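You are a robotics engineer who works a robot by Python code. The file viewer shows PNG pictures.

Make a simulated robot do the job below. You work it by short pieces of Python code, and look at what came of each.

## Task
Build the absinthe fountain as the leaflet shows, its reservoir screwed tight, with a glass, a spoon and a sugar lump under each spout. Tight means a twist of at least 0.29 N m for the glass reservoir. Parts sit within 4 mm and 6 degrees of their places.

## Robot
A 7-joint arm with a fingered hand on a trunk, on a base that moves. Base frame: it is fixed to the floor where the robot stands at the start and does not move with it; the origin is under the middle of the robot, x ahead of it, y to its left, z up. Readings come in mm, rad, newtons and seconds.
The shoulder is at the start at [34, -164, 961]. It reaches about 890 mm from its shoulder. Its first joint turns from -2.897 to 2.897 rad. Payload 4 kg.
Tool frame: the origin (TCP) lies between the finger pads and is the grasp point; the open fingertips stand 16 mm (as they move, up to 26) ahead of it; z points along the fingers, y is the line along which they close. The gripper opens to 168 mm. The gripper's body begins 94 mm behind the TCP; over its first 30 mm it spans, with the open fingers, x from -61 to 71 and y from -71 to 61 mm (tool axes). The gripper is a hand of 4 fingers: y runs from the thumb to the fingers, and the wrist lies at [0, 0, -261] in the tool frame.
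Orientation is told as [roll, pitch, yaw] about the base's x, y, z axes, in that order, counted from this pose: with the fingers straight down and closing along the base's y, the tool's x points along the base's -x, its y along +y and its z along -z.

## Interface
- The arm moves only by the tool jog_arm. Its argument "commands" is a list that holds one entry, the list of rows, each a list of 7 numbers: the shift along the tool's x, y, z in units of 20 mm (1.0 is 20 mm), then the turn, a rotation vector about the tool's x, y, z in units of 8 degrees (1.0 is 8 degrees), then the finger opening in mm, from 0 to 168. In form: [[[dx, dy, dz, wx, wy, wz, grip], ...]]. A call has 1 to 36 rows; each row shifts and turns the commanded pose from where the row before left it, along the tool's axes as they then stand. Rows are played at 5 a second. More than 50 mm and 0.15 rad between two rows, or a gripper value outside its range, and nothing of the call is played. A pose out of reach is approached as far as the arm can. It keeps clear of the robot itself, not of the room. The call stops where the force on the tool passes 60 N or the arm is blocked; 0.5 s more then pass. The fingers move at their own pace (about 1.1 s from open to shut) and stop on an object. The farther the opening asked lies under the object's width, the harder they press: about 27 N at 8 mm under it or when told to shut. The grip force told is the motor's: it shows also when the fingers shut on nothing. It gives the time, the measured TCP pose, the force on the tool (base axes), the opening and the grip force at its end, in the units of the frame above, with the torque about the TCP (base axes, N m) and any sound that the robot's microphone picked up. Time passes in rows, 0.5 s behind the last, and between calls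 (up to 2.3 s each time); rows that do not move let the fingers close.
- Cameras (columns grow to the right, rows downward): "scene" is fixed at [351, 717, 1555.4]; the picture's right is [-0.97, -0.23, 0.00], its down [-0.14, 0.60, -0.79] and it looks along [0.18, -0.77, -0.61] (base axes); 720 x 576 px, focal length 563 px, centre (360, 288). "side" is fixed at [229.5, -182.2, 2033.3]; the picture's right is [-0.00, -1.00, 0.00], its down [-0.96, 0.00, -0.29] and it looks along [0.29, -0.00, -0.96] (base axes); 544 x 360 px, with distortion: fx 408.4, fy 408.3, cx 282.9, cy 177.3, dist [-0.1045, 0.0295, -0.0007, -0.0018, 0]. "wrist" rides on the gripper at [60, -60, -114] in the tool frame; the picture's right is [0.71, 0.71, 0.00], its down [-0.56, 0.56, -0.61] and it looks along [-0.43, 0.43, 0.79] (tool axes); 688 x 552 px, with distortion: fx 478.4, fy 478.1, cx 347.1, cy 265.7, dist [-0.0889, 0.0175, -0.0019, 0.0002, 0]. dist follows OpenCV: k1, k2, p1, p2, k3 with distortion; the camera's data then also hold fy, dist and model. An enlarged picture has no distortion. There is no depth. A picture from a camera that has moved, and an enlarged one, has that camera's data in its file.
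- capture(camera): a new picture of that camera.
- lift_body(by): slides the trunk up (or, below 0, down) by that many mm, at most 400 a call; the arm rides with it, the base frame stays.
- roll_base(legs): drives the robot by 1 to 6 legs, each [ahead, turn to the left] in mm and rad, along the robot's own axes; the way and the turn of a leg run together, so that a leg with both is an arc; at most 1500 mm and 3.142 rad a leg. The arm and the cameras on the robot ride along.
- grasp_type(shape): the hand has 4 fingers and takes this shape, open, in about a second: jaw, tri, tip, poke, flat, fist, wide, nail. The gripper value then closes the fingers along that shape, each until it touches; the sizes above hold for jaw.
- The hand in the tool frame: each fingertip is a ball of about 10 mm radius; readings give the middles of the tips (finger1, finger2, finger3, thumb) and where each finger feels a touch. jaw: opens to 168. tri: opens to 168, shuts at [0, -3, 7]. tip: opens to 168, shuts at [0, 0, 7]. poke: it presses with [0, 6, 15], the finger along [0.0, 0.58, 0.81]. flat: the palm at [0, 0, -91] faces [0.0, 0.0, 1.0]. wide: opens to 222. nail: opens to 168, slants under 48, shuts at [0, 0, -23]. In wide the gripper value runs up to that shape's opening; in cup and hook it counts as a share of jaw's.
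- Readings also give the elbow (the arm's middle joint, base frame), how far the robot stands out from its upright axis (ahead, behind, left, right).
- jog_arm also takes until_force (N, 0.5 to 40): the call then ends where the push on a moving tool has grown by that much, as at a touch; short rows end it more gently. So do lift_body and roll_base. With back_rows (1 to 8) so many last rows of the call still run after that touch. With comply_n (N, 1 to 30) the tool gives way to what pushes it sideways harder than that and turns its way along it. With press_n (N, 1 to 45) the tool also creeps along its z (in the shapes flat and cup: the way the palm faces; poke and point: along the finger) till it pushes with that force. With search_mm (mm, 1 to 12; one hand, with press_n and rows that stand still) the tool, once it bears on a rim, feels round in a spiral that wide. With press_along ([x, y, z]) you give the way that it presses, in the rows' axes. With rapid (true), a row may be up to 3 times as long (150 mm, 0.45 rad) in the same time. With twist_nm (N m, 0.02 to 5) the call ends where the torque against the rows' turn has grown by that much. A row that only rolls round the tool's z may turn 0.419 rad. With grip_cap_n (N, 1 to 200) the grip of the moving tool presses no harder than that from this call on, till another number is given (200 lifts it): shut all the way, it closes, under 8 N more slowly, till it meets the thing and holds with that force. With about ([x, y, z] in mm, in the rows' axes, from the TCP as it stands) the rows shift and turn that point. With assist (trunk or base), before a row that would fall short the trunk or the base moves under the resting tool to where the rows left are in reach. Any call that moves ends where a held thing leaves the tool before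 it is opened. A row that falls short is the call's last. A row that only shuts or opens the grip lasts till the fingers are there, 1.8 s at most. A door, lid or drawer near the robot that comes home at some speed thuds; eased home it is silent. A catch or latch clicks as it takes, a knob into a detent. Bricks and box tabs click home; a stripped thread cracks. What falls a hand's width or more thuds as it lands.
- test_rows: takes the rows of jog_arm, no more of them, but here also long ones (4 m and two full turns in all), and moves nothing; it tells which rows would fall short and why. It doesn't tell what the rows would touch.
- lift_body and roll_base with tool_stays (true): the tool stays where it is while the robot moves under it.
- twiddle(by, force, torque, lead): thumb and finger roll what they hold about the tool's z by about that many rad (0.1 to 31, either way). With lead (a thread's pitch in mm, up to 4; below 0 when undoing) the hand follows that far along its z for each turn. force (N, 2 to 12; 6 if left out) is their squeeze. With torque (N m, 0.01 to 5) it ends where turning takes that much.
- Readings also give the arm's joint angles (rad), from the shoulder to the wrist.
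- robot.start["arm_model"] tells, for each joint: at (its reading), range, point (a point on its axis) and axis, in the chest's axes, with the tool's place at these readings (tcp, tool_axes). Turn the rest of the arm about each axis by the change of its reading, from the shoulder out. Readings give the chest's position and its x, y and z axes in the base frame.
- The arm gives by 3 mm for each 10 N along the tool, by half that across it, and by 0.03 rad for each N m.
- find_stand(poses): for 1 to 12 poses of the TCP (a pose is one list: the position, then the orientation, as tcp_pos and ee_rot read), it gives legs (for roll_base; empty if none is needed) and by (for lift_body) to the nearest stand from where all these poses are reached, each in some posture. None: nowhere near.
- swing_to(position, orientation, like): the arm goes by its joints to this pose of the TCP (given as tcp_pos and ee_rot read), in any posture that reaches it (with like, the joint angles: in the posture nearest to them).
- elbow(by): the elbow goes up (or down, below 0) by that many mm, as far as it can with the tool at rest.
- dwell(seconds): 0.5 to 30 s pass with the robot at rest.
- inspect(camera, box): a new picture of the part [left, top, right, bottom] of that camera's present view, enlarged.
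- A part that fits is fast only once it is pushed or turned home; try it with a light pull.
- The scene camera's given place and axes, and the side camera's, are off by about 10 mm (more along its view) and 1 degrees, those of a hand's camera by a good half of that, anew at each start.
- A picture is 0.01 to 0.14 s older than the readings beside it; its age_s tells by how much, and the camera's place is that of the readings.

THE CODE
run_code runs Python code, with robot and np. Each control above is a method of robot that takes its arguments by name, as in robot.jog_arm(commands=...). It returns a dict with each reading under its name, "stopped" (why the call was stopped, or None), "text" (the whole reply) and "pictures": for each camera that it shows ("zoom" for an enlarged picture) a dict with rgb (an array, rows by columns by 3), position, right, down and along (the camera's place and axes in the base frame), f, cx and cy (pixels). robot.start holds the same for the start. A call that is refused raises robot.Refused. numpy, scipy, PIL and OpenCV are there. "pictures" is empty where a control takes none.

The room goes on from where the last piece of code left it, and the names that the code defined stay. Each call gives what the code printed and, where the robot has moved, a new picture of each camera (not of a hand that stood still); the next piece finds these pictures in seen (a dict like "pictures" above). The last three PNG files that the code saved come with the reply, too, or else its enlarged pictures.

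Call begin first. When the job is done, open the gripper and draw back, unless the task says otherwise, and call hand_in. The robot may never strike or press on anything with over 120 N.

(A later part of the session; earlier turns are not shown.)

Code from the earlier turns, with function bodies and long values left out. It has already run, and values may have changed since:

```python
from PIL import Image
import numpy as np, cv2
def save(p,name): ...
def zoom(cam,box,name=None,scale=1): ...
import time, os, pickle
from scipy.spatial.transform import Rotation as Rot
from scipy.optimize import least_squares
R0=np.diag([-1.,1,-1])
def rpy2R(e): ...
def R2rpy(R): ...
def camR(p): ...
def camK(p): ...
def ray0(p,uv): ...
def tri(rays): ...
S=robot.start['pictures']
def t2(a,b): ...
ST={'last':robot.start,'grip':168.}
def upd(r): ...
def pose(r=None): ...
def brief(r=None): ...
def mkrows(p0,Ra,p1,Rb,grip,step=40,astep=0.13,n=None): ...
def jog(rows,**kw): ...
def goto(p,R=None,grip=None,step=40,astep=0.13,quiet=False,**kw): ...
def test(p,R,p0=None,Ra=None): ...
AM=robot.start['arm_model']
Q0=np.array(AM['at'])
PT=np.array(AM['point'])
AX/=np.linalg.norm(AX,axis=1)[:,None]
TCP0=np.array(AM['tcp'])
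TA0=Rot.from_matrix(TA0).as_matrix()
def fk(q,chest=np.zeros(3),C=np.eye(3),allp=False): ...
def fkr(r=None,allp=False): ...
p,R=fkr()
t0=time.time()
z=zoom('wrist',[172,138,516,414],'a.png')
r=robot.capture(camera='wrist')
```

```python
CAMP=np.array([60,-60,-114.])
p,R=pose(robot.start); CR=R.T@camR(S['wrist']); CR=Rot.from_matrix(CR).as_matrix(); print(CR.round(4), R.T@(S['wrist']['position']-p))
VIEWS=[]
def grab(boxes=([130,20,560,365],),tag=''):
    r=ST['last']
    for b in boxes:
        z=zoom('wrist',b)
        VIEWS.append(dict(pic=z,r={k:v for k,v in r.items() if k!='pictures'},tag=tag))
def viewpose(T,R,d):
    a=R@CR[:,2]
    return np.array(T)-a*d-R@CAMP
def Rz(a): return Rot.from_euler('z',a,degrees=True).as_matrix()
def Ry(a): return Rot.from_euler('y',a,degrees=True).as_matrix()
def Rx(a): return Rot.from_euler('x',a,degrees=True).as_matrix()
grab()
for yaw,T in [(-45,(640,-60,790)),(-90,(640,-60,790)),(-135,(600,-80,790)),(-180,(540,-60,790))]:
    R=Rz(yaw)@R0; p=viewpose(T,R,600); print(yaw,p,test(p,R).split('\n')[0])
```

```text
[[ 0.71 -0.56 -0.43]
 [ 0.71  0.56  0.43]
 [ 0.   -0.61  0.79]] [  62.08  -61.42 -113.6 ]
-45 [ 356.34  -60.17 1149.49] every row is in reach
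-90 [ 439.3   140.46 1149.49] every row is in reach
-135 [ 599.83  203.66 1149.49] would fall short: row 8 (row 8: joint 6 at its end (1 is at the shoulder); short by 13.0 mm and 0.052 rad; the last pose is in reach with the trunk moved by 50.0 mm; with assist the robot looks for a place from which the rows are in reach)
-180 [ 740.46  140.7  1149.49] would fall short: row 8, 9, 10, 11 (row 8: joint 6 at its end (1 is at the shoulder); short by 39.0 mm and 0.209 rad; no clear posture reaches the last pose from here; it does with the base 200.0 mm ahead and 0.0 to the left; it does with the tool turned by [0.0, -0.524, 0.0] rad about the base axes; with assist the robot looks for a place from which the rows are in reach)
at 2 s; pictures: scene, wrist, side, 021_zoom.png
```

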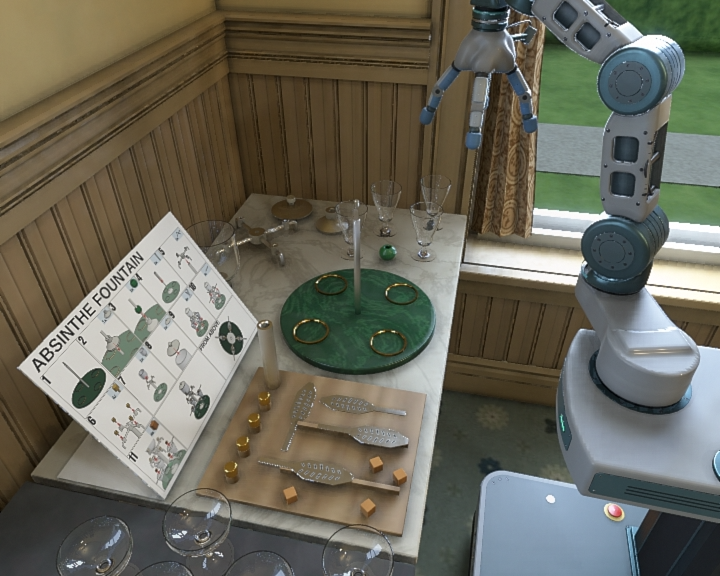

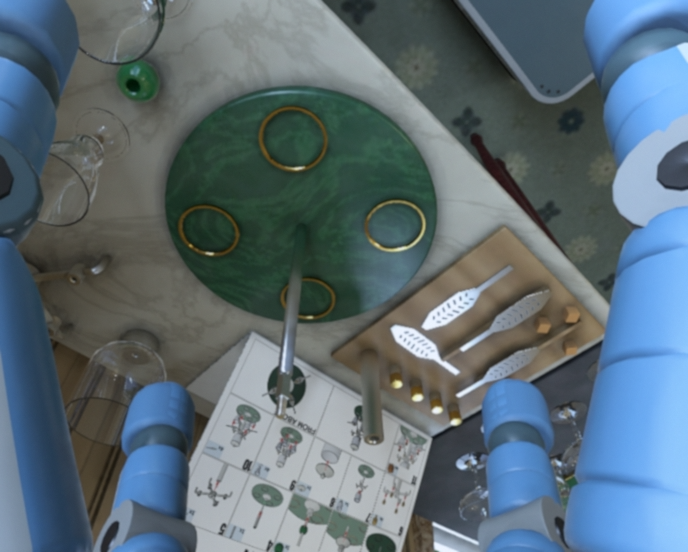

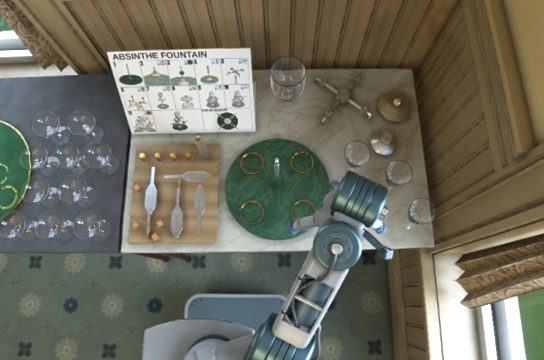

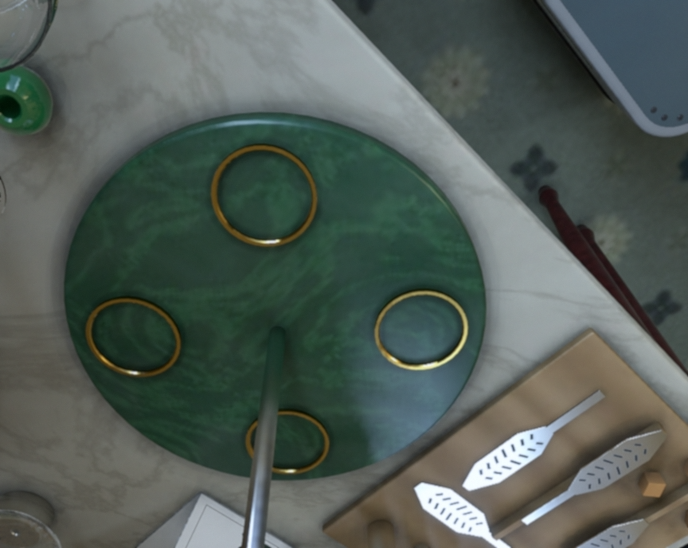

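```python
print('leaflet',t2((170,212),(252,48)),t2((17,368),(107,51)))
def tilt(az,ang):
    # lean the fingers' direction from straight down toward azimuth az (deg) by ang (deg)
    ax=np.array([np.sin(np.radians(az)),-np.cos(np.radians(az)),0])
    return Rot.from_rotvec(ax*np.radians(ang)).as_matrix()
print(tilt(0,30)@R0[:,2])
plan=[(Rz(-45)@R0,(640,-60,790),600),(Rz(-90)@R0,(640,-60,790),600),(tilt(20,25)@Rz(-135)@R0,(600,-60,790),560),(tilt(0,37)@Rz(-225)@R0,(580,-60,790),500)]
for R,T,d in plan:
    p=viewpose(T,R,d); t=test(p,R); print(p,t)
    if not t.startswith('every'): break
    if p[2]<1130: p[2]=1130
    goto(p,R); grab()
    r=ST['last']; z=VIEWS[-1]['pic']; pp,RR=pose(); print(RR.T@(z['position']-pp), Rot.from_matrix(CR.T@RR.T@camR(z)).as_rotvec()*1000, fkr()[0]-pp, r['joint angles'])
```

```text
leaflet (array([ 913.57,  -96.8 , 1027.07]), [np.float64(6.08904517671742), np.float64(6.089045176717205)]) (array([ 905.34,  321.84, 1033.79]), [np.float64(7.444741842309744), np.float64(7.444741842309826)])
[ 0.5   0.   -0.87]
[ 356.34  -60.17 1149.49] every row is in reach
fingertips at the last pose, as now bent (base frame): [[290.0, 3.0, 1141.0], [421.0, 4.0, 1141.0], [422.0, -128.0, 1142.0], [290.0, -128.0, 1141.0]]
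t 3.4 p [ 355.3  -62.6 1149.5] rpy(deg) [  0.17  -0.34 -44.58] F [0.0, 0.8, 1.2] M [0.02, -0.02, -0.03] w 167.8 gf 0.1 stop: None
[  61.22  -61.5  -114.25] [ 0.13 -0.23  3.02] [-0.08  0.32  0.07] [0.824, -1.134, -0.422, 1.707, -0.016, 1.85, -0.464]
[ 439.3   140.46 1149.49] every row is in reach
fingertips at the last pose, as now bent (base frame): [[441.0, 234.0, 1142.0], [533.0, 140.0, 1141.0], [440.0, 48.0, 1141.0], [347.0, 141.0, 1142.0]]
t 5.4 p [ 440.8  141.3 1149. ] rpy(deg) [ -0.34   0.23 -90.41] F [-0.8, -0.3, -0.1] M [0.0, -0.04, 0.02] w 167.8 gf 0.0 stop: None
[  61.61  -63.13 -114.38] [-1.59 -0.73  3.44] [-0.9   1.4  -0.17] [0.295, -1.005, -0.049, 1.374, 0.023, 1.82, 0.696]
[ 461.82  148.86 1124.59] every row is in reach
fingertips at the last pose, as now bent (base frame): [[522.0, 213.0, 1154.0], [527.0, 83.0, 1135.0], [406.0, 86.0, 1082.0], [402.0, 216.0, 1101.0]]
t 7.3 p [ 462.   148.1 1128.7] rpy(deg) [  11.4    22.63 -132.24] F [0.2, -0.5, 0.1] M [0.02, 0.04, 0.0] w 167.8 gf 0.2 stop: None
[  58.86  -62.64 -114.92] [-2.1  -1.12  1.76] [0.17 1.9  1.26] [-0.403, 0.288, -0.607, 1.986, -0.394, 1.312, 1.297]
[ 588.63  -59.86 1147.83] every row is in reach
fingertips at the last pose, as now bent (base frame): [[644.0, -126.0, 1182.0], [539.0, -126.0, 1104.0], [539.0, 6.0, 1103.0], [645.0, 6.0, 1182.0]]
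t 10.3 p [ 588.1  -62.5 1148.8] rpy(deg) [-27.9   25.1  128.46] F [0.0, 0.0, 0.5] M [0.01, -0.02, 0.02] w 167.8 gf 0.1 stop: None
[  59.17  -60.39 -114.85] [-0.41 -1.17  0.92] [0.69 2.32 0.99] [0.166, 0.094, -0.401, 1.881, -0.291, 1.012, 2.398]
at 10 s; pictures: scene, wrist, side, 032_zoom.png, 035_zoom.png, 038_zoom.png
```

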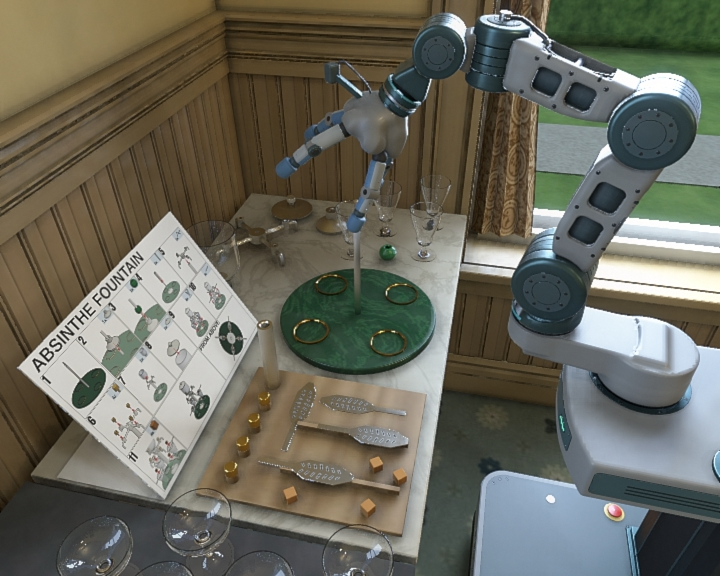

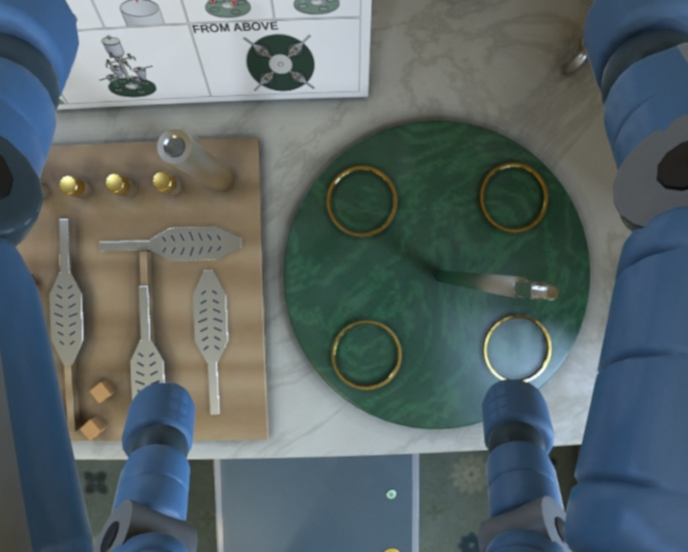

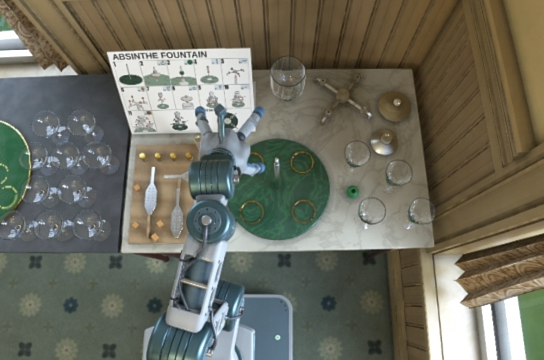

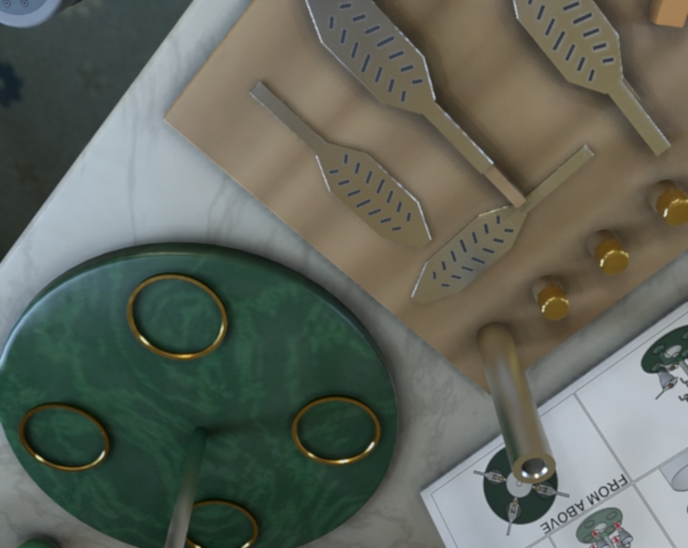

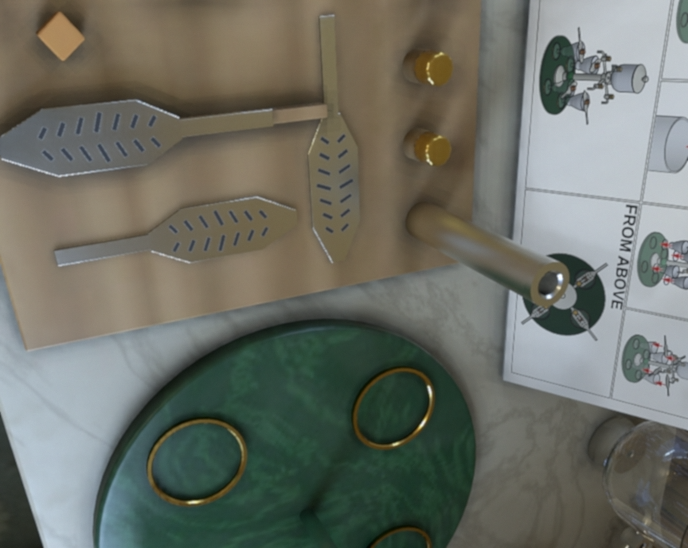

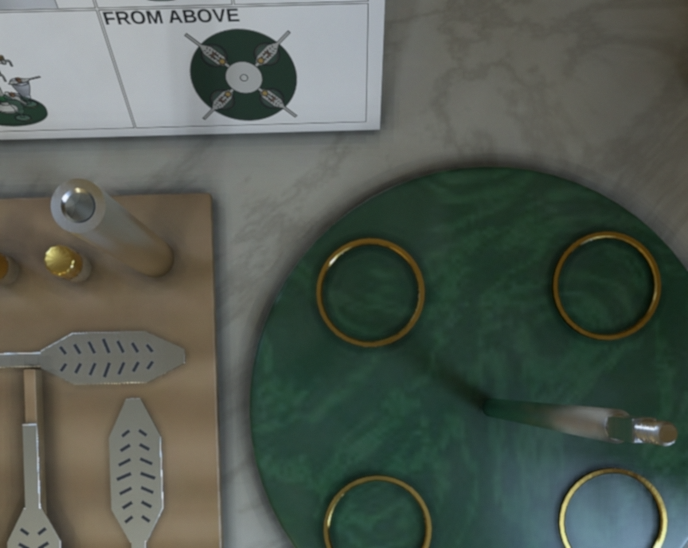

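```python
plan=[(tilt(0,37)@Rz(-225)@R0,(570,90,790),500),(tilt(0,60)@Rz(-225)@R0,(700,0,790),560),(tilt(-20,60)@Rz(-245)@R0,(700,-250,790),560),(tilt(-10,45)@Rz(-235)@R0,(760,-400,790),540),(tilt(-20,37)@Rz(-245)@R0,(570,-400,790),520)]
for R,T,d in plan:
    p=viewpose(T,R,d)
    low=min((R@np.array(a))[2] for a in [(103,0,16),(0,103,16),(-103,0,16),(0,-103,16)])
    p[2]=max(p[2],1095-low)
    t=test(p,R); print(p,t)
    if not t.startswith('every'): continue
    goto(p,R); grab()
    r=ST['last']; z=VIEWS[-1]['pic']; pp,RR=pose(); print(RR.T@(z['position']-pp), Rot.from_matrix(CR.T@RR.T@camR(z)).as_rotvec()*1000, fkr()[0]-pp, r['joint angles'])
```

```text
[ 578.63   90.14 1151.61] every row is in reach
fingertips at the last pose, as now bent (base frame): [[635.0, 27.0, 1186.0], [530.0, 27.0, 1106.0], [530.0, 158.0, 1106.0], [635.0, 159.0, 1186.0]]
t 11.6 p [ 577.6   91.3 1150.8] rpy(deg) [-27.85  25.27 128.69] F [0.2, 0.1, 0.4] M [0.01, -0.01, 0.02] w 167.8 gf 0.0 stop: None
[  60.29  -60.22 -114.47] [-0.98 -2.07  2.56] [0.33 1.64 0.49] [-0.415, 0.204, -0.4, 1.874, 0.25, 1.021, 2.313]
[ 545.55    0.16 1178.35] every row is in reach
fingertips at the last pose, as now bent (base frame): [[585.0, -64.0, 1232.0], [519.0, -64.0, 1118.0], [519.0, 67.0, 1119.0], [585.0, 67.0, 1233.0]]
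t 13.0 p [ 545.6    2.5 1177. ] rpy(deg) [-51.17  37.7  116.48] F [0.3, -0.5, -0.6] M [0.01, 0.03, -0.02] w 167.8 gf 0.1 stop: None
[  61.55  -60.29 -114.89] [0.73 0.64 2.04] [0.24 1.69 1.8 ] [-0.007, 0.073, -0.911, 2.335, -0.08, 0.663, 2.374]
[ 554.92 -197.03 1178.35] every row is in reach
fingertips at the last pose, as now bent (base frame): [[569.0, -273.0, 1234.0], [507.0, -250.0, 1120.0], [552.0, -127.0, 1120.0], [614.0, -149.0, 1234.0]]
t 14.4 p [ 554.  -197.  1179.2] rpy(deg) [-51.05  37.93  96.49] F [0.9, 1.1, -0.2] M [-0.01, -0.03, -0.08] w 167.8 gf 0.1 stop: None
[  61.86  -60.54 -114.23] [ 0.26 -0.01  3.42] [-0.21 -0.64  1.32] [0.405, 0.065, -0.709, 2.243, -0.122, 0.557, 2.36]
[ 714.53 -391.83 1185.24] would fall short: row 3 (row 3: the arm can't take that pose from this posture; short by 17.0 mm and 0.017 rad; the last pose is in reach with the trunk moved by 50.0 mm; with assist the robot looks for a place from which the rows are in reach)
fingertips at the last pose, as now bent (base frame): [[754.0, -467.0, 1227.0], [662.0, -451.0, 1134.0], [685.0, -321.0, 1134.0], [777.0, -338.0, 1227.0]]
[ 578.46 -402.92 1167.83] every row is in reach
fingertips at the last pose, as now bent (base frame): [[610.0, -485.0, 1202.0], [511.0, -449.0, 1124.0], [556.0, -326.0, 1124.0], [655.0, -362.0, 1202.0]]
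t 16.1 p [ 579.2 -405.5 1169. ] rpy(deg) [-27.67  24.69 108.92] F [0.8, -0.1, 0.0] M [-0.01, 0.04, -0.03] w 167.8 gf 0.0 stop: None
[  58.34  -60.05 -113.21] [-0.73 -0.29  6.44] [-2.04  1.74 -0.37] [0.88, -0.051, 0.197, 1.182, -0.651, 1.098, 2.559]
at 16 s; pictures: scene, wrist, side, 045_zoom.png, 048_zoom.png, 052_zoom.png
```

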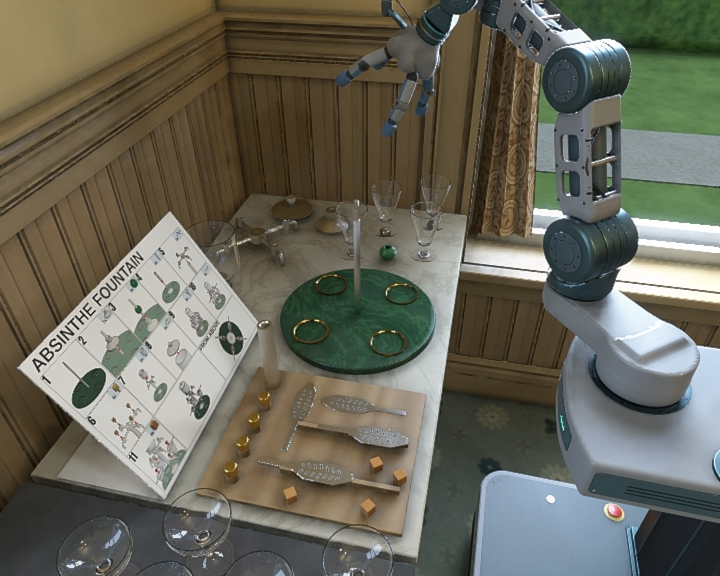

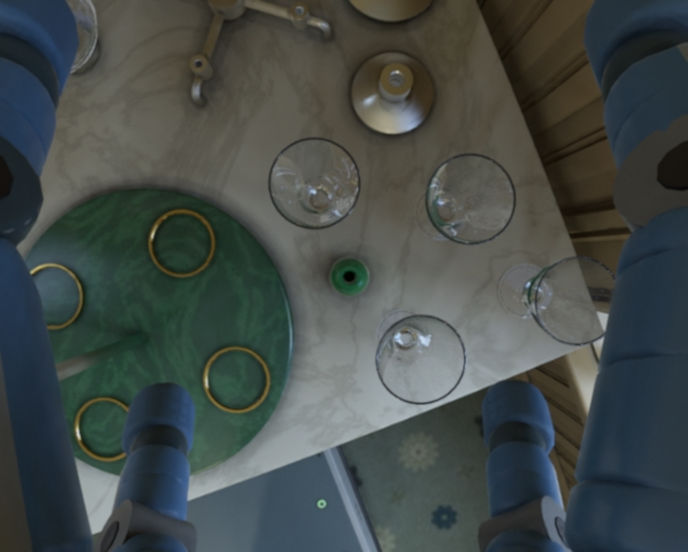

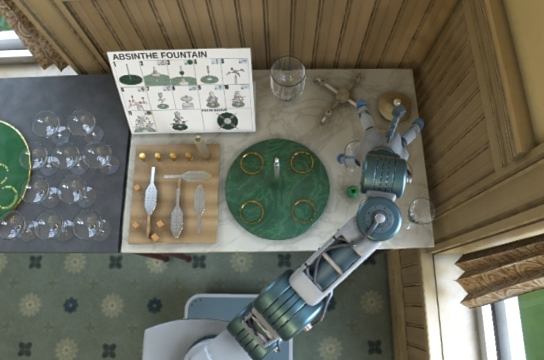

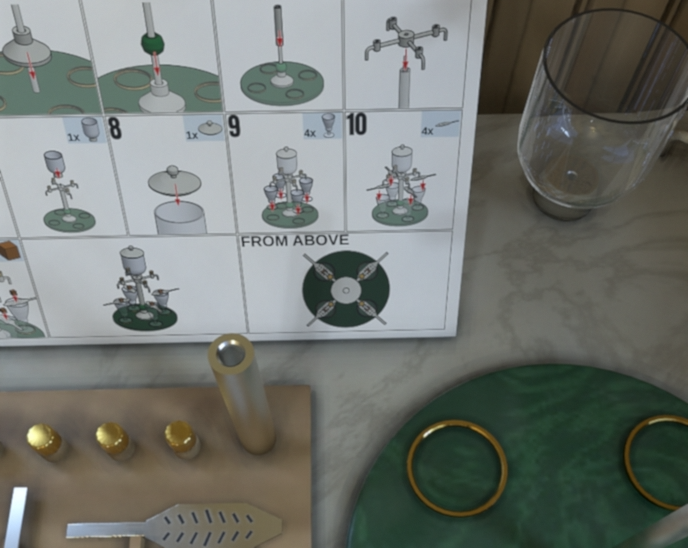

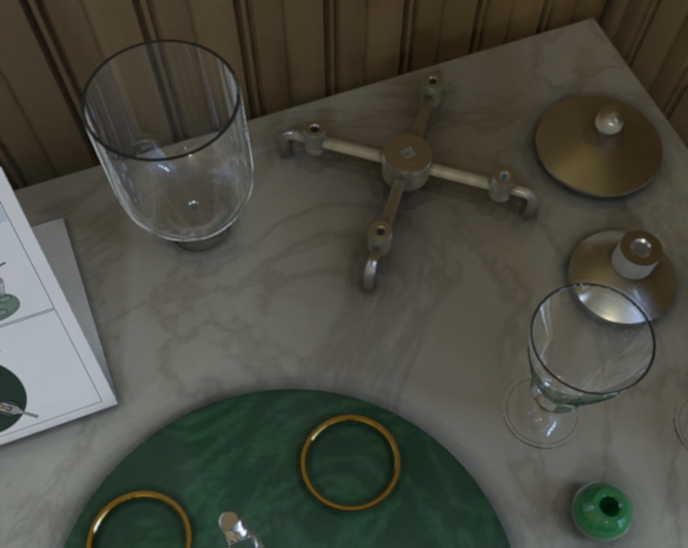

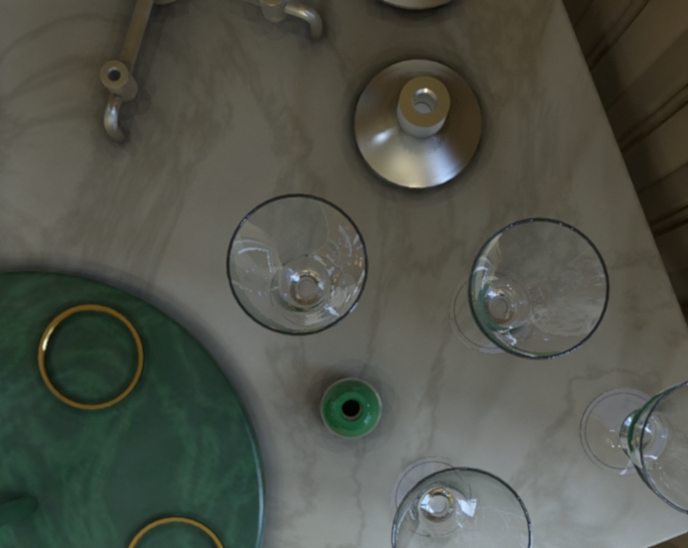

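```python
FIX=[]
for cam,b in [('side',[105,45,265,150]),('side',[120,130,280,250]),('side',[215,130,345,250]),('side',[250,60,400,150]),('scene',[200,255,450,400]),('scene',[220,180,470,330]),('scene',[20,210,270,500]),('scene',[200,350,440,540])]:
    FIX.append(dict(pic=zoom(cam,b),cam=cam))
def proj(P,Rc,pos,pic):
    Xc=(np.asarray(P,float)-pos)@Rc
    return np.stack([pic['f']*Xc[...,0]/Xc[...,2]+pic['cx'],pic['f']*Xc[...,1]/Xc[...,2]+pic['cy']],-1)
def orthoR(R): return Rot.from_matrix(R).as_matrix()
ALL=[dict(v,cam='wrist') for v in VIEWS]+FIX
for v in ALL:
    v['R0']=orthoR(camR(v['pic']));v['p0']=np.array(v['pic']['position'],float);v['R']=v['R0'];v['p']=v['p0']
def ortho(v,O,U,V,nu,nv,res,gray=False):
    a,b=np.meshgrid(np.arange(nu)*res,np.arange(nv)*res)
    P=np.array(O)+a[...,None]*np.array(U)+b[...,None]*np.array(V)
    uv=proj(P,v['R'],v['p'],v['pic']).astype(np.float32)
    im=np.asarray(v['pic']['rgb']).astype(np.uint8)
    if gray: im=cv2.cvtColor(im,cv2.COLOR_RGB2GRAY)
    o=cv2.remap(im,uv[...,0],uv[...,1],cv2.INTER_CUBIC)
    m=(uv[...,0]>2)&(uv[...,0]<im.shape[1]-3)&(uv[...,1]>2)&(uv[...,1]<im.shape[0]-3)
    return o,m,uv
ims=[ortho(v,[1020,340,790],[0,-1,0],[-1,0,0],340,220,3)[0] for v in ALL]
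while len(ims)%4: ims.append(ims[0]*0)
Image.fromarray(np.vstack([np.hstack(ims[i:i+4]) for i in range(0,len(ims),4)])).save('a.png')
print(len(ALL))
print('leaflet bottom',t2((165,499),(130,134)),t2((260,320),(256,130)))
```

```text
17
leaflet bottom (array([748.85, 323.27, 791.97]), [np.float64(5.3133979751285105), np.float64(5.313397975128775)]) (array([760.82, -95.56, 790.36]), [np.float64(5.319768214019093), np.float64(5.319768214019006)])
at 16 s; pictures: a.png
```

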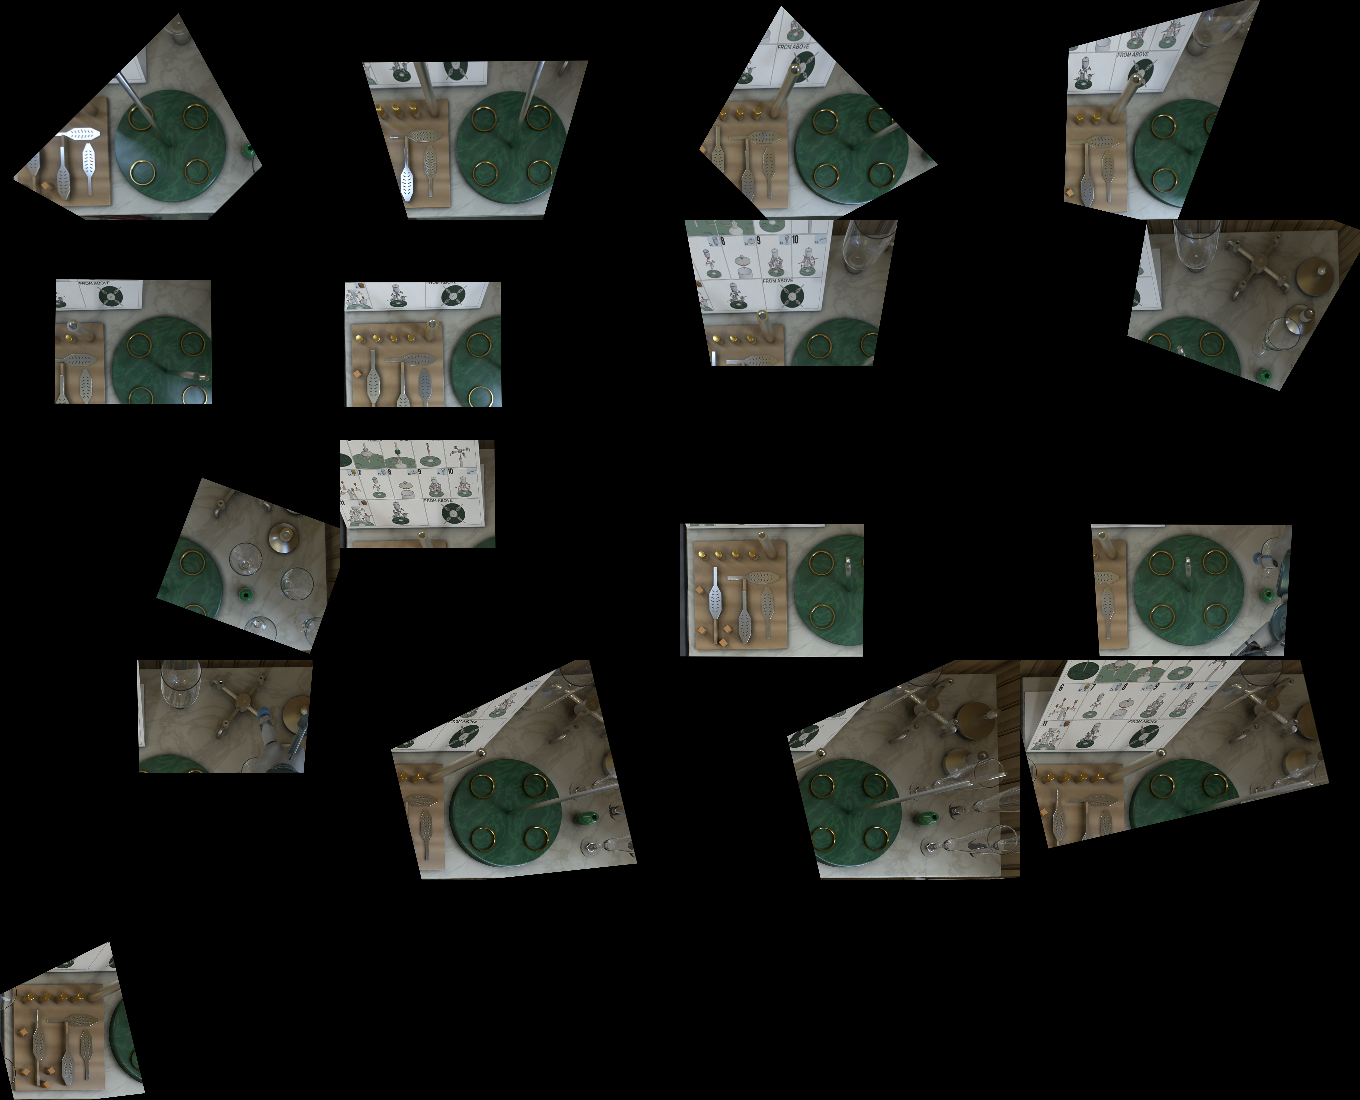

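```python
def bp(o,m,res):
    o=np.log(o.astype(np.float32)+8);mm=m.astype(np.float32)
    a=cv2.GaussianBlur(o*mm,(0,0),0.9/res)/(cv2.GaussianBlur(mm,(0,0),0.9/res)+1e-6)
    b=cv2.GaussianBlur(o*mm,(0,0),4/res)/(cv2.GaussianBlur(mm,(0,0),4/res)+1e-6)
    d=(a-b)*mm
    s=np.sqrt(cv2.GaussianBlur(d*d,(0,0),4/res)+0.01**2)
    return d/s
def tracks_on(views,O,U,V,W,H,seedok,res=0.7,half=18,srch=25,step=22,thr=0.55):
    O=np.array(O,float);U=np.array(U,float);V=np.array(V,float)
    nu,nv=int(W/res),int(H/res);os_=[]
    for v in views:
        o,m,uv=ortho(v,O,U,V,nu,nv,res,True)
        os_.append((bp(o,m,res),m) if m.mean()>0.01 else None)
    h=int(half/res);s=int(srch/res);T=[];N=np.cross(U,V)
    for a in range(h+s,nu-h-s,int(step/res)):
        for b in range(h+s,nv-h-s,int(step/res)):
            P=O+a*res*U+b*res*V
            if not seedok(P): continue
            c=[i for i,o in enumerate(os_) if o is not None and o[1][b-h:b+h+1,a-h:a+h+1].all()]
            if len(c)<2: continue
            def q(i):
                d=P-views[i]['p'];n=np.linalg.norm(d);return views[i]['pic']['f']/n*abs(d@N/n)
            ref=max(c,key=q);t=os_[ref][0][b-h:b+h+1,a-h:a+h+1]
            obs=[(ref,proj(P,views[ref]['R'],views[ref]['p'],views[ref]['pic']))]
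            for i in c:
                if i==ref: continue
                M=cv2.matchTemplate(os_[i][0][b-h-s:b+h+s+1,a-h-s:a+h+s+1],t,cv2.TM_CCOEFF_NORMED)
                _,mx,_,(x,y)=cv2.minMaxLoc(M)
                if mx<thr or x in(0,2*s) or y in(0,2*s): continue
                dx=0.5*(M[y,x-1]-M[y,x+1])/(M[y,x-1]-2*mx+M[y,x+1]);dy=0.5*(M[y-1,x]-M[y+1,x])/(M[y-1,x]-2*mx+M[y+1,x])
                Pi=P+(x+dx-s)*res*U+(y+dy-s)*res*V
                obs.append((i,proj(Pi,views[i]['R'],views[i]['p'],views[i]['pic'])))
            if len(obs)>=2: T.append(dict(P=P,obs=obs))
    return T
LO=np.array([755.,330,790]);LU=np.array([0.02,-1,0]);LU/=np.linalg.norm(LU);LV=np.array([155,0,240.]);LV-=LU*(LV@LU);LV/=np.linalg.norm(LV)
RODXY=np.array([573,-166.])
def alltracks(views,zp,zt,LO,LU,LV,srch,thr=0.55):
    Tp=tracks_on(views,[790,50,zp],[0,-1,0],[-1,0,0],440,440,lambda P:np.linalg.norm(P[:2]-RODXY)<140,srch=srch,thr=thr)
    def tok(P):
        return np.linalg.norm(P[:2]-RODXY)>200 and 400<P[0]<970 and -630<P[1]<-10 and not(P[0]>730 and P[1]>-130)
    Tt=tracks_on(views,[1020,50,zt],[0,-1,0],[-1,0,0],730,680,tok,srch=srch,step=30,thr=thr)
    Tl=tracks_on(views,LO-LU*40-LV*30,LU,LV,500,350,lambda P:20<(P-LO)@LU<400 and 25<(P-LO)@LV<260,srch=srch,step=28,thr=thr)
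    for T,k in((Tp,'p'),(Tt,'t'),(Tl,'l')):
        for t in T:t['k']=k
    print([ (len(T),sum(len(t['obs']) for t in T)) for T in (Tp,Tt,Tl)])
    return Tp+Tt+Tl
t0=time.time();TR=alltracks(ALL,795,775,LO,LU,LV,28);print(time.time()-t0)
cnt=np.zeros(len(ALL),int)
for t in TR:
    for i,_ in t['obs']:cnt[i]+=1
print(cnt)
```

```text
[(123, 1074), (104, 464), (110, 347)]
9.806636333465576
[129 130 123 113 107  45 119 117  81 110  69 128  71 169 166 207   1]
at 16 s; pictures: none, as the robot has not moved
```

```python
def rv2R(x): return Rot.from_rotvec(x).as_matrix()
def BA(views,TR,sp=1.0,sr=2.0,x0=None,fs=0.7,verbose=True):
    wi=[i for i,v in enumerate(views) if v['cam']=='wrist']
    vi=np.array([i for t in TR for i,_ in t['obs']]);ti=np.array([k for k,t in enumerate(TR) for _ in t['obs']])
    uv=np.array([u for t in TR for _,u in t['obs']])
    f=np.array([v['pic']['f'] for v in views])[vi];c=np.array([[v['pic']['cx'],v['pic']['cy']] for v in views])[vi]
    n=np.c_[(uv-c)/f[:,None],np.ones(len(vi))];nn=n/np.linalg.norm(n,axis=1)[:,None]
    w=np.ones(len(vi))
    def poses(x):
        Rs=[];ps=[]
        for i,v in enumerate(views):
            k={'wrist':0,'scene':6,'side':12}[v['cam']]
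            R=v['R0']@rv2R(x[k+3:k+6]/1000);p=v['p0']+v['R0']@x[k:k+3]
            if v['cam']=='wrist':
                j=18+6*wi.index(i);R=rv2R(x[j+3:j+6]/1000)@R;p=p+x[j:j+3]
            Rs.append(R);ps.append(p)
        return np.array(Rs),np.array(ps)
    def pts(Rs,ps):
        d=np.einsum('nij,nj->ni',Rs[vi],nn);M=(np.eye(3)-d[:,:,None]*d[:,None,:])*(w**2)[:,None,None]
        A=np.zeros((len(TR),3,3));b=np.zeros((len(TR),3))
        np.add.at(A,ti,M);np.add.at(b,ti,np.einsum('nij,nj->ni',M,ps[vi]))
        P0=np.array([t['P'] for t in TR]);A+=np.eye(3)*1e-5;b+=P0*1e-5
        return np.linalg.solve(A,b[...,None])[...,0]
    def err(x):
        Rs,ps=poses(x);X=pts(Rs,ps)
        Xc=np.einsum('nji,nj->ni',Rs[vi],X[ti]-ps[vi])
        return (Xc[:,:2]/Xc[:,2:]-n[:,:2])*f[:,None],X
    pri=np.r_[[6]*3,[12]*3,[12]*3,[20]*3,[12]*3,[20]*3,([sp]*3+[sr]*3)*len(wi)]
    def res(x): return np.r_[(err(x)[0]*w[:,None]).ravel()/0.7,x/pri]
    x=np.zeros(len(pri)) if x0 is None else x0.copy()
    for it,s in enumerate([20,6,3,1.5,fs,fs,fs] if x0 is None else [3,1.5,fs,fs,fs]):
        for _ in range(4):
            e=np.linalg.norm(err(x)[0],axis=1);w[:]=1/(1+(e/s/2)**2)
        r0=res(x);J=np.stack([(res(x+np.eye(len(x))[k]*1e-2)-r0)/1e-2 for k in range(len(x))],1)
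        x=x-np.linalg.lstsq(J,r0,rcond=None)[0]
    e,X=err(x);e=np.linalg.norm(e,axis=1)
    Rs,ps=poses(x)
    for v,R,p in zip(views,Rs,ps): v['R']=R;v['p']=p
    for k,t in enumerate(TR): t['X']=X[k];t['e']=e[ti==k]
    if verbose:
        print('med err',np.median(e),'inl',(e<1.5).mean());print(x.reshape(-1,6));print('sd',np.sqrt(np.diag(np.linalg.inv(J.T@J)))[:18].reshape(-1,6))
    return x
t0=time.time();xBA=BA(ALL,TR);print(time.time()-t0)
def planes(TR):
    out={}
    for k in 'ptl':
        X=np.array([t['X'] for t in TR if t['k']==k and (t['e']<1).sum()>=4])
        for _ in range(3):
            c=np.median(X,0);n=np.linalg.svd(X-X.mean(0))[2][2];n*=np.sign(n[2]);d=(X-X.mean(0))@n
            X=X[abs(d-np.median(d))<max(3*1.5*np.median(abs(d-np.median(d))),0.5)]
        print(k,len(X),X.mean(0),n*1000,d.std());out[k]=(X.mean(0),n)
    return out
PL=planes(TR)
```

```text
med err 0.17941164289294867 inl 0.956498673740053
[[  1.82  -5.92   7.01   8.15   9.28   6.26]
 [  4.91   4.33 -15.28   0.05 -13.82  -0.08]
 [ -2.52  -2.55   0.39  -0.92   3.11  -5.51]
 [  0.72  -0.09  -0.54  -0.71   0.87  -1.34]
 [ -0.33   0.04  -0.36   0.34  -0.17  -0.94]
 [ -0.15  -0.56  -0.74  -0.49   0.92   1.3 ]
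 [  0.97   0.29   0.18   0.77  -1.91   0.62]
 [  0.25   0.12   0.15  -0.69  -1.27  -0.93]
 [ -0.06   0.27   0.33   0.3    0.3   -0.61]
 [ -0.32   0.26   0.49   0.54   0.53   1.69]
 [  0.1   -0.5   -0.25   0.39   1.7    0.29]
 [ -1.14   0.05   0.68   0.04   0.75   0.83]]
sd [[0.64 0.78 1.91 0.93 1.08 2.27]
 [1.97 1.63 3.11 1.22 1.7  1.77]
 [1.67 1.95 3.47 1.52 1.28 2.34]]
1.2640058994293213
p 70 [ 576.69 -166.43  778.02] [   0.39   -1.25 1000.  ] 0.23582913983810852
t 40 [ 779.9  -309.4   761.88] [   0.7    -0.75 1000.  ] 0.17787927227274103
l 21 [812.55  34.28 842.07] [-866.79  -18.59  498.32] 0.10682498496147395
at 16 s; pictures: none, as the robot has not moved
```

```python
c,nl=PL['l'];LU=np.cross(nl,[0,0,1.]);LU/=np.linalg.norm(LU);LU*=-np.sign(LU[1]);LV=np.cross(nl,LU);LV*=np.sign(LV[2]);LO=c+LU*(-(330-c[1]))+LV*((775-c[2])/LV[2]);print(LO,LU,LV)
TR=alltracks(ALL,778,762,LO,LU,LV,5,thr=0.6);xBA=BA(ALL,TR,sp=0.7,sr=1.5,x0=xBA);PL=planes(TR)
def corr(pic,cam):
    k={'wrist':0,'scene':6,'side':12}[cam];R=orthoR(camR(pic));p=np.array(pic['position'],float)
    return dict(pic=pic,cam=cam,R0=R,p0=p,R=R@rv2R(xBA[k+3:k+6]/1000),p=p+R@xBA[k:k+3])
def look(cam,box,name=None,scale=1):
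    v=corr(zoom(cam,box,name,scale),cam);v['r']={k:a for k,a in ST['last'].items() if k!='pictures'};return v
def pj(v,P): return proj(P,v['R'],v['p'],v['pic'])
def ray(v,uv):
    pic=v['pic'];d=v['R']@np.array([(uv[0]-pic['cx'])/pic['f'],(uv[1]-pic['cy'])/pic['f'],1]);return v['p'],d/np.linalg.norm(d)
def onz(v,uv,z):
    o,d=ray(v,uv);return o+d*(z-o[2])/d[2]
FULL={}
def fullpix(cam,P,pic=None):
    if pic is None:
        pic=S[cam] if cam!='wrist' else robot.capture(camera='wrist')['pictures']['wrist']
    v=corr(pic,cam);K,d=camK(pic);Xc=(np.atleast_2d(P)-v['p'])@v['R']
    return cv2.projectPoints(Xc.astype(float),np.zeros(3),np.zeros(3),K,d)[0][:,0],Xc[:,2]
SZ={'scene':(720,576),'side':(544,360),'wrist':(688,552)}
def wristpic():
    p,R=pose();Rc=R@CR
    return dict(S['wrist'],position=p+R@np.array([60.5,-61,-114.3]),right=Rc[:,0],down=Rc[:,1],along=Rc[:,2])
def lookat(cam,P,width,name=None,scale=1):
    pic=wristpic() if cam=='wrist' else S[cam]
    uv,z=fullpix(cam,P,pic);u,v_=uv[0];W,H=SZ[cam];w=min(W,max(W/6.5,width*pic['f']/z[0]));h=w*H/W
    u=np.clip(u,w/2,W-w/2);v_=np.clip(v_,h/2,H-h/2)
    return look(cam,[u-w/2,v_-h/2,u+w/2,v_+h/2],name,scale)
from PIL import ImageDraw
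def show(v,name,scale=2,curves=(),pts=(),grid=True,crop=None):
    im=Image.fromarray(np.asarray(v['pic']['rgb']).astype(np.uint8))
    x0=y0=0
    if crop: im=im.crop(crop);x0,y0=crop[:2]
    im=im.resize((int(im.width*scale),int(im.height*scale)),Image.LANCZOS);d=ImageDraw.Draw(im)
    T=lambda uv:(np.asarray(uv)+0.5-[x0,y0])*scale-0.5
    for c in curves:
        for u in T(pj(v,c)): d.ellipse([u[0]-.8,u[1]-.8,u[0]+.8,u[1]+.8],fill=(255,0,0))
    for P in pts:
        u=T(pj(v,P));d.line([u[0]-6,u[1],u[0]+6,u[1]],fill=(0,255,255));d.line([u[0],u[1]-6,u[0],u[1]+6],fill=(0,255,255))
    if name: im.save(name)
    return im
def circ(c,r,n=48,R=np.eye(3)):
    a=np.linspace(0,2*np.pi,n,endpoint=False);return np.array(c)+(np.c_[np.cos(a),np.sin(a),0*a]*r)@R.T
# closer looks at the right-hand parts from here
vb1=lookat('wrist',[722,-511,810],130,'a.png',1.5)
vb2=lookat('scene',[722,-511,810],130,'b.png',1.5)
vb3=lookat('scene',[575,-166,1020],130,'c.png',1.5)
```

```text
[767.67 329.11 775.  ] [ 0.02 -1.   -0.  ] [0.5  0.01 0.87]
[(129, 1068), (98, 471), (103, 331)]
med err 0.1315397828532926 inl 0.9737967914438502
[[  1.69  -5.72   7.04   8.43   9.51   5.82]
 [  4.8    4.85 -14.94   0.58 -13.74  -0.38]
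 [ -2.41  -2.65   0.71  -1.     2.99  -5.94]
 [  0.65  -0.16  -0.49  -0.5    0.73  -1.11]
 [ -0.29   0.11  -0.31   0.08   0.01  -0.67]
 [ -0.09  -0.59  -0.62  -0.44   1.12   1.2 ]
 [  0.93   0.39   0.2    0.59  -1.97   0.46]
 [  0.2    0.05   0.13  -0.51  -1.29  -0.97]
 [ -0.22   0.17   0.16   0.23   0.19  -0.79]
 [ -0.37   0.45   0.4    0.32   0.42   1.44]
 [  0.02  -0.5   -0.22   0.68   1.51   0.07]
 [ -0.81   0.04   0.74   0.23   0.99   1.18]]
sd [[0.52 0.63 1.51 0.79 0.88 1.83]
 [1.64 1.35 2.45 1.04 1.4  1.44]
 [1.53 1.83 2.74 1.42 1.16 1.9 ]]
p 77 [ 571.16 -165.39  778.23] [  -0.21   -0.49 1000.  ] 0.14373011024602084
t 53 [ 781.86 -302.28  762.17] [   0.49   -0.2  1000.  ] 0.22197647085164518
l 23 [809.57  57.85 838.12] [-865.82  -18.35  500.02] 0.037006923782442074
at 16 s; pictures: a.png, b.png, c.png
```

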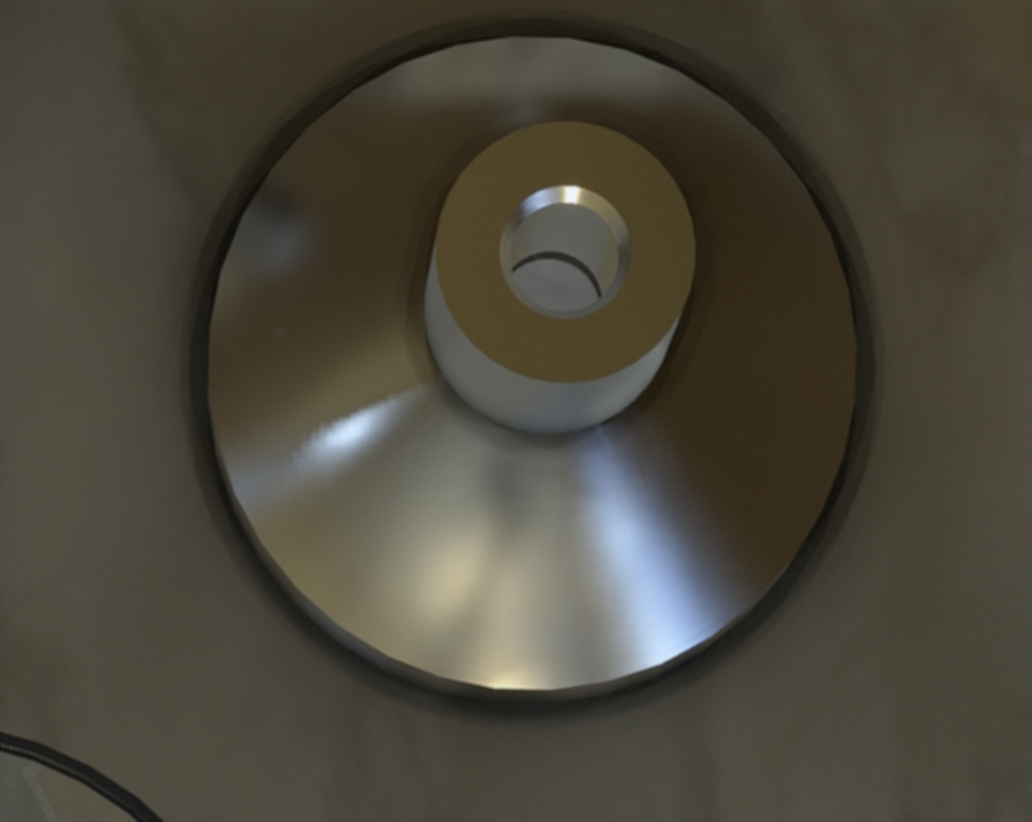

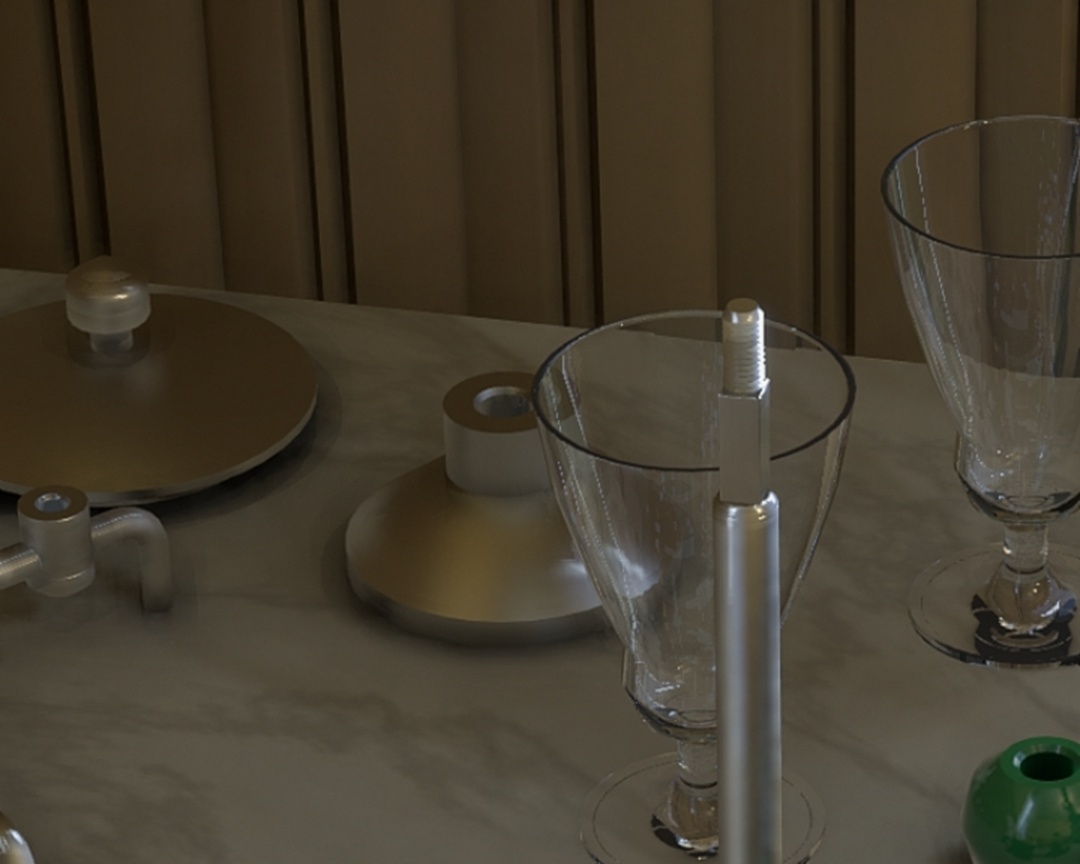

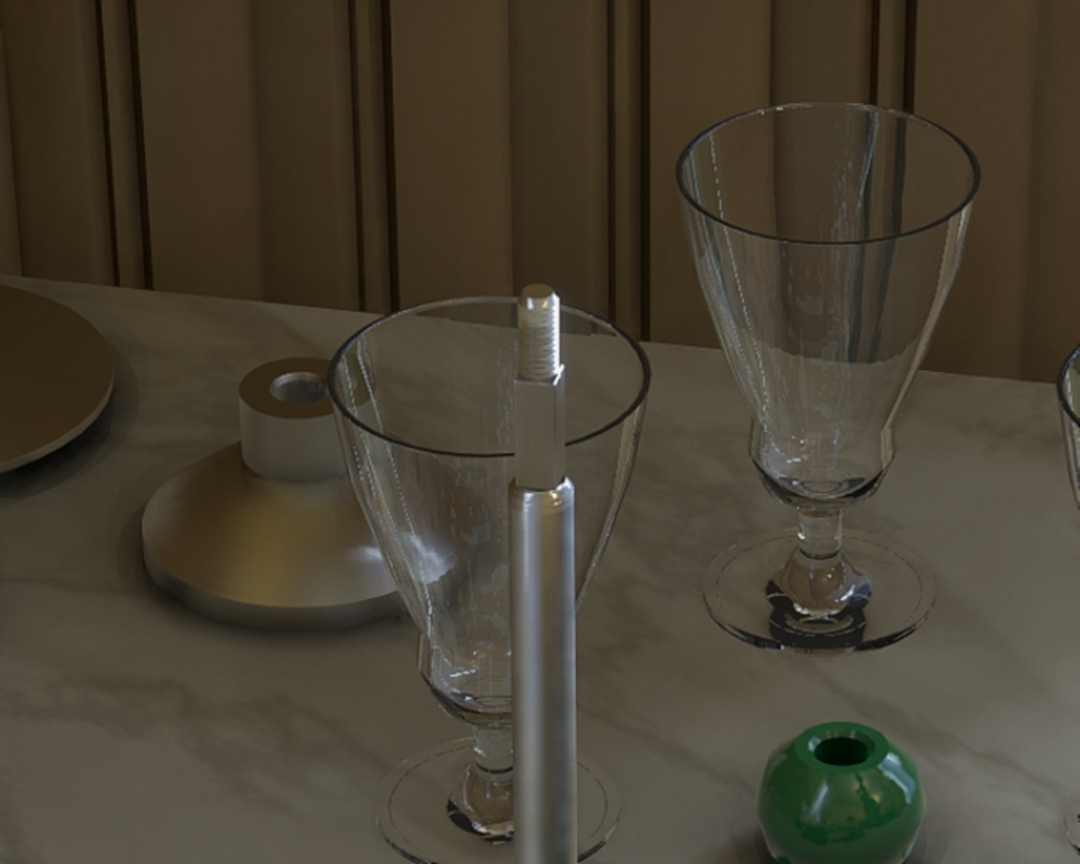

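```python
from scipy.ndimage import map_coordinates
from scipy.optimize import minimize
def U(u,v,s): return ((u+.5)/s-.5,(v+.5)/s-.5)
def fitcirc(views,c0,r0,mode='edge',rng=(3,1.5,0.7),fixr=False,fixz=False,arc=None):
    c=np.array(c0,float);r=r0
    G=[cv2.GaussianBlur(np.log(np.asarray(v['pic']['rgb']).astype(np.float32)+10),(0,0),0.8) for v in views]
    a=np.linspace(0,2*np.pi,90,endpoint=False);D=np.c_[np.cos(a),np.sin(a),0*a]
    for w in rng:
        obs=[]
        for v,g in zip(views,G):
            u=pj(v,c+D*r);t=np.roll(u,-1,0)-np.roll(u,1,0);nrm=np.c_[t[:,1],-t[:,0]];nrm/=np.linalg.norm(nrm,axis=1)[:,None]
            k=v['pic']['f']/np.linalg.norm(c-v['p']);W=max(w*k,1.5);s=np.arange(-W-1,W+1.01,0.25)
            q=u[:,None,:]+s[None,:,None]*nrm[:,None,:]
            ok=(q[...,0].min(1)>1)&(q[...,0].max(1)<g.shape[1]-2)&(q[...,1].min(1)>1)&(q[...,1].max(1)<g.shape[0]-2)
            if ok.sum()<10: continue
            I=np.stack([map_coordinates(g[...,ch],[q[...,1],q[...,0]],order=1) for ch in range(3)],-1)
            if mode=='edge': sc=np.linalg.norm(I[:,8:]-I[:,:-8],axis=2)
            elif mode=='dark': sc=-(I[:,4:-4]).mean(2)
            elif mode=='gold': sc=(I[:,4:-4,0]-I[:,4:-4,1])
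            j=sc.argmax(1);so=s[4:-4][j];ok&=(j>0)&(j<sc.shape[1]-1)
            obs.append((v,D[ok],(u+so[:,None]*nrm)[ok],nrm[ok],k))
        def res(x):
            cc=np.array([x[0],x[1],c0[2] if fixz else x[2]]);rr=r0 if fixr else x[3]
            return np.concatenate([((pj(v,cc+d*rr)-uu)*nn).sum(1)/k for v,d,uu,nn,k in obs]+[(x-np.r_[c0,r0])*0.01])
        o=least_squares(res,np.r_[c,r],loss='cauchy',f_scale=max(0.15,w/5));x=o.x
        c=np.array([x[0],x[1],c0[2] if fixz else x[2]]);r=r0 if fixr else x[3]
    return c,r,np.median(abs(o.fun))
def montage(items,name,size=380,cols=4):
    ims=[]
    for v,c,w,curves in items:
        u=pj(v,c);k=v['pic']['f']/np.linalg.norm(np.array(c)-v['p'])*w/2
        cr=[int(u[0]-k),int(u[1]-k)];cr+= [cr[0]+int(2*k),cr[1]+int(2*k)]
        ims.append(np.array(show(v,None,size/int(2*k),curves,crop=cr).resize((size,size))))
    while len(ims)%cols and len(ims)>cols: ims.append(ims[0]*0)
    Image.fromarray(np.vstack([np.hstack(ims[i:i+cols]) for i in range(0,len(ims),cols)])).save(name)
def sees(v,P,m=10):
    u=pj(v,P);h,w=v['pic']['rgb'].shape[:2];return m<u[0]<w-m and m<u[1]<h-m
X,e=tri([ray(vb1,U(565.5,251.5,1.5)),ray(vb2,U(502,402,1.5))]);print('bell top',X,e)
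vs=[vb1,vb2,ALL[7],ALL[8]]
bt=fitcirc(vs,X,15);bh=fitcirc(vs,X,7.6,rng=(0.7,0.5));bs=fitcirc(vs,[X[0],X[1],768],41);print(bt,bh,bs)
montage([(v,X-[0,0,15],110,[circ(*bt[:2]),circ(*bh[:2]),circ(*bs[:2])]) for v in vs],'a.png')
RINGS=[]
for c0 in [(650,-88),(650,-244),(496,-88),(496,-244)]:
    vs=[v for v in ALL if sees(v,[*c0,780],40)]
    f=fitcirc(vs,[*c0,780],34,'gold',rng=(10,5,3));print('ring',f);RINGS.append(f)
pc=np.mean([f[0] for f in RINGS],0);print(pc)
montage([(v,pc,360,[circ(*f[:2]) for f in RINGS]+[circ([pc[0],pc[1],778],165,100),np.array([[pc[0],pc[1],z] for z in range(778,1060,10)])]) for v in [ALL[0],ALL[4],ALL[11],ALL[14]]],'b.png',size=600,cols=2)
```

```text
bell top [ 737.54 -523.56  811.47] [np.float64(0.22060630304870565), np.float64(0.2206063030488258)]
(array([ 736.88, -523.38,  811.71]), np.float64(16.70128269685565), np.float64(0.15666250431645912)) (array([ 737.34, -523.33,  811.79]), np.float64(8.43920329406032), np.float64(0.1577783519359487)) (array([ 738.11, -524.39,  766.13]), np.float64(41.806104585266795), np.float64(0.31111507017850104))
ring (array([655.81, -83.9 , 782.21]), np.float64(35.28713063582134), np.float64(0.23872991016954054))
ring (array([ 659.35, -246.15,  782.18]), np.float64(35.271163091217225), np.float64(0.18419888308416132))
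ring (array([493.71, -87.26, 782.02]), np.float64(35.23826824705196), np.float64(0.21513199134503017))
ring (array([ 497.25, -249.42,  782.19]), np.float64(35.27524507836696), np.float64(0.18017376171717733))
[ 576.53 -166.68  782.15]
at 16 s; pictures: a.png, b.png
```

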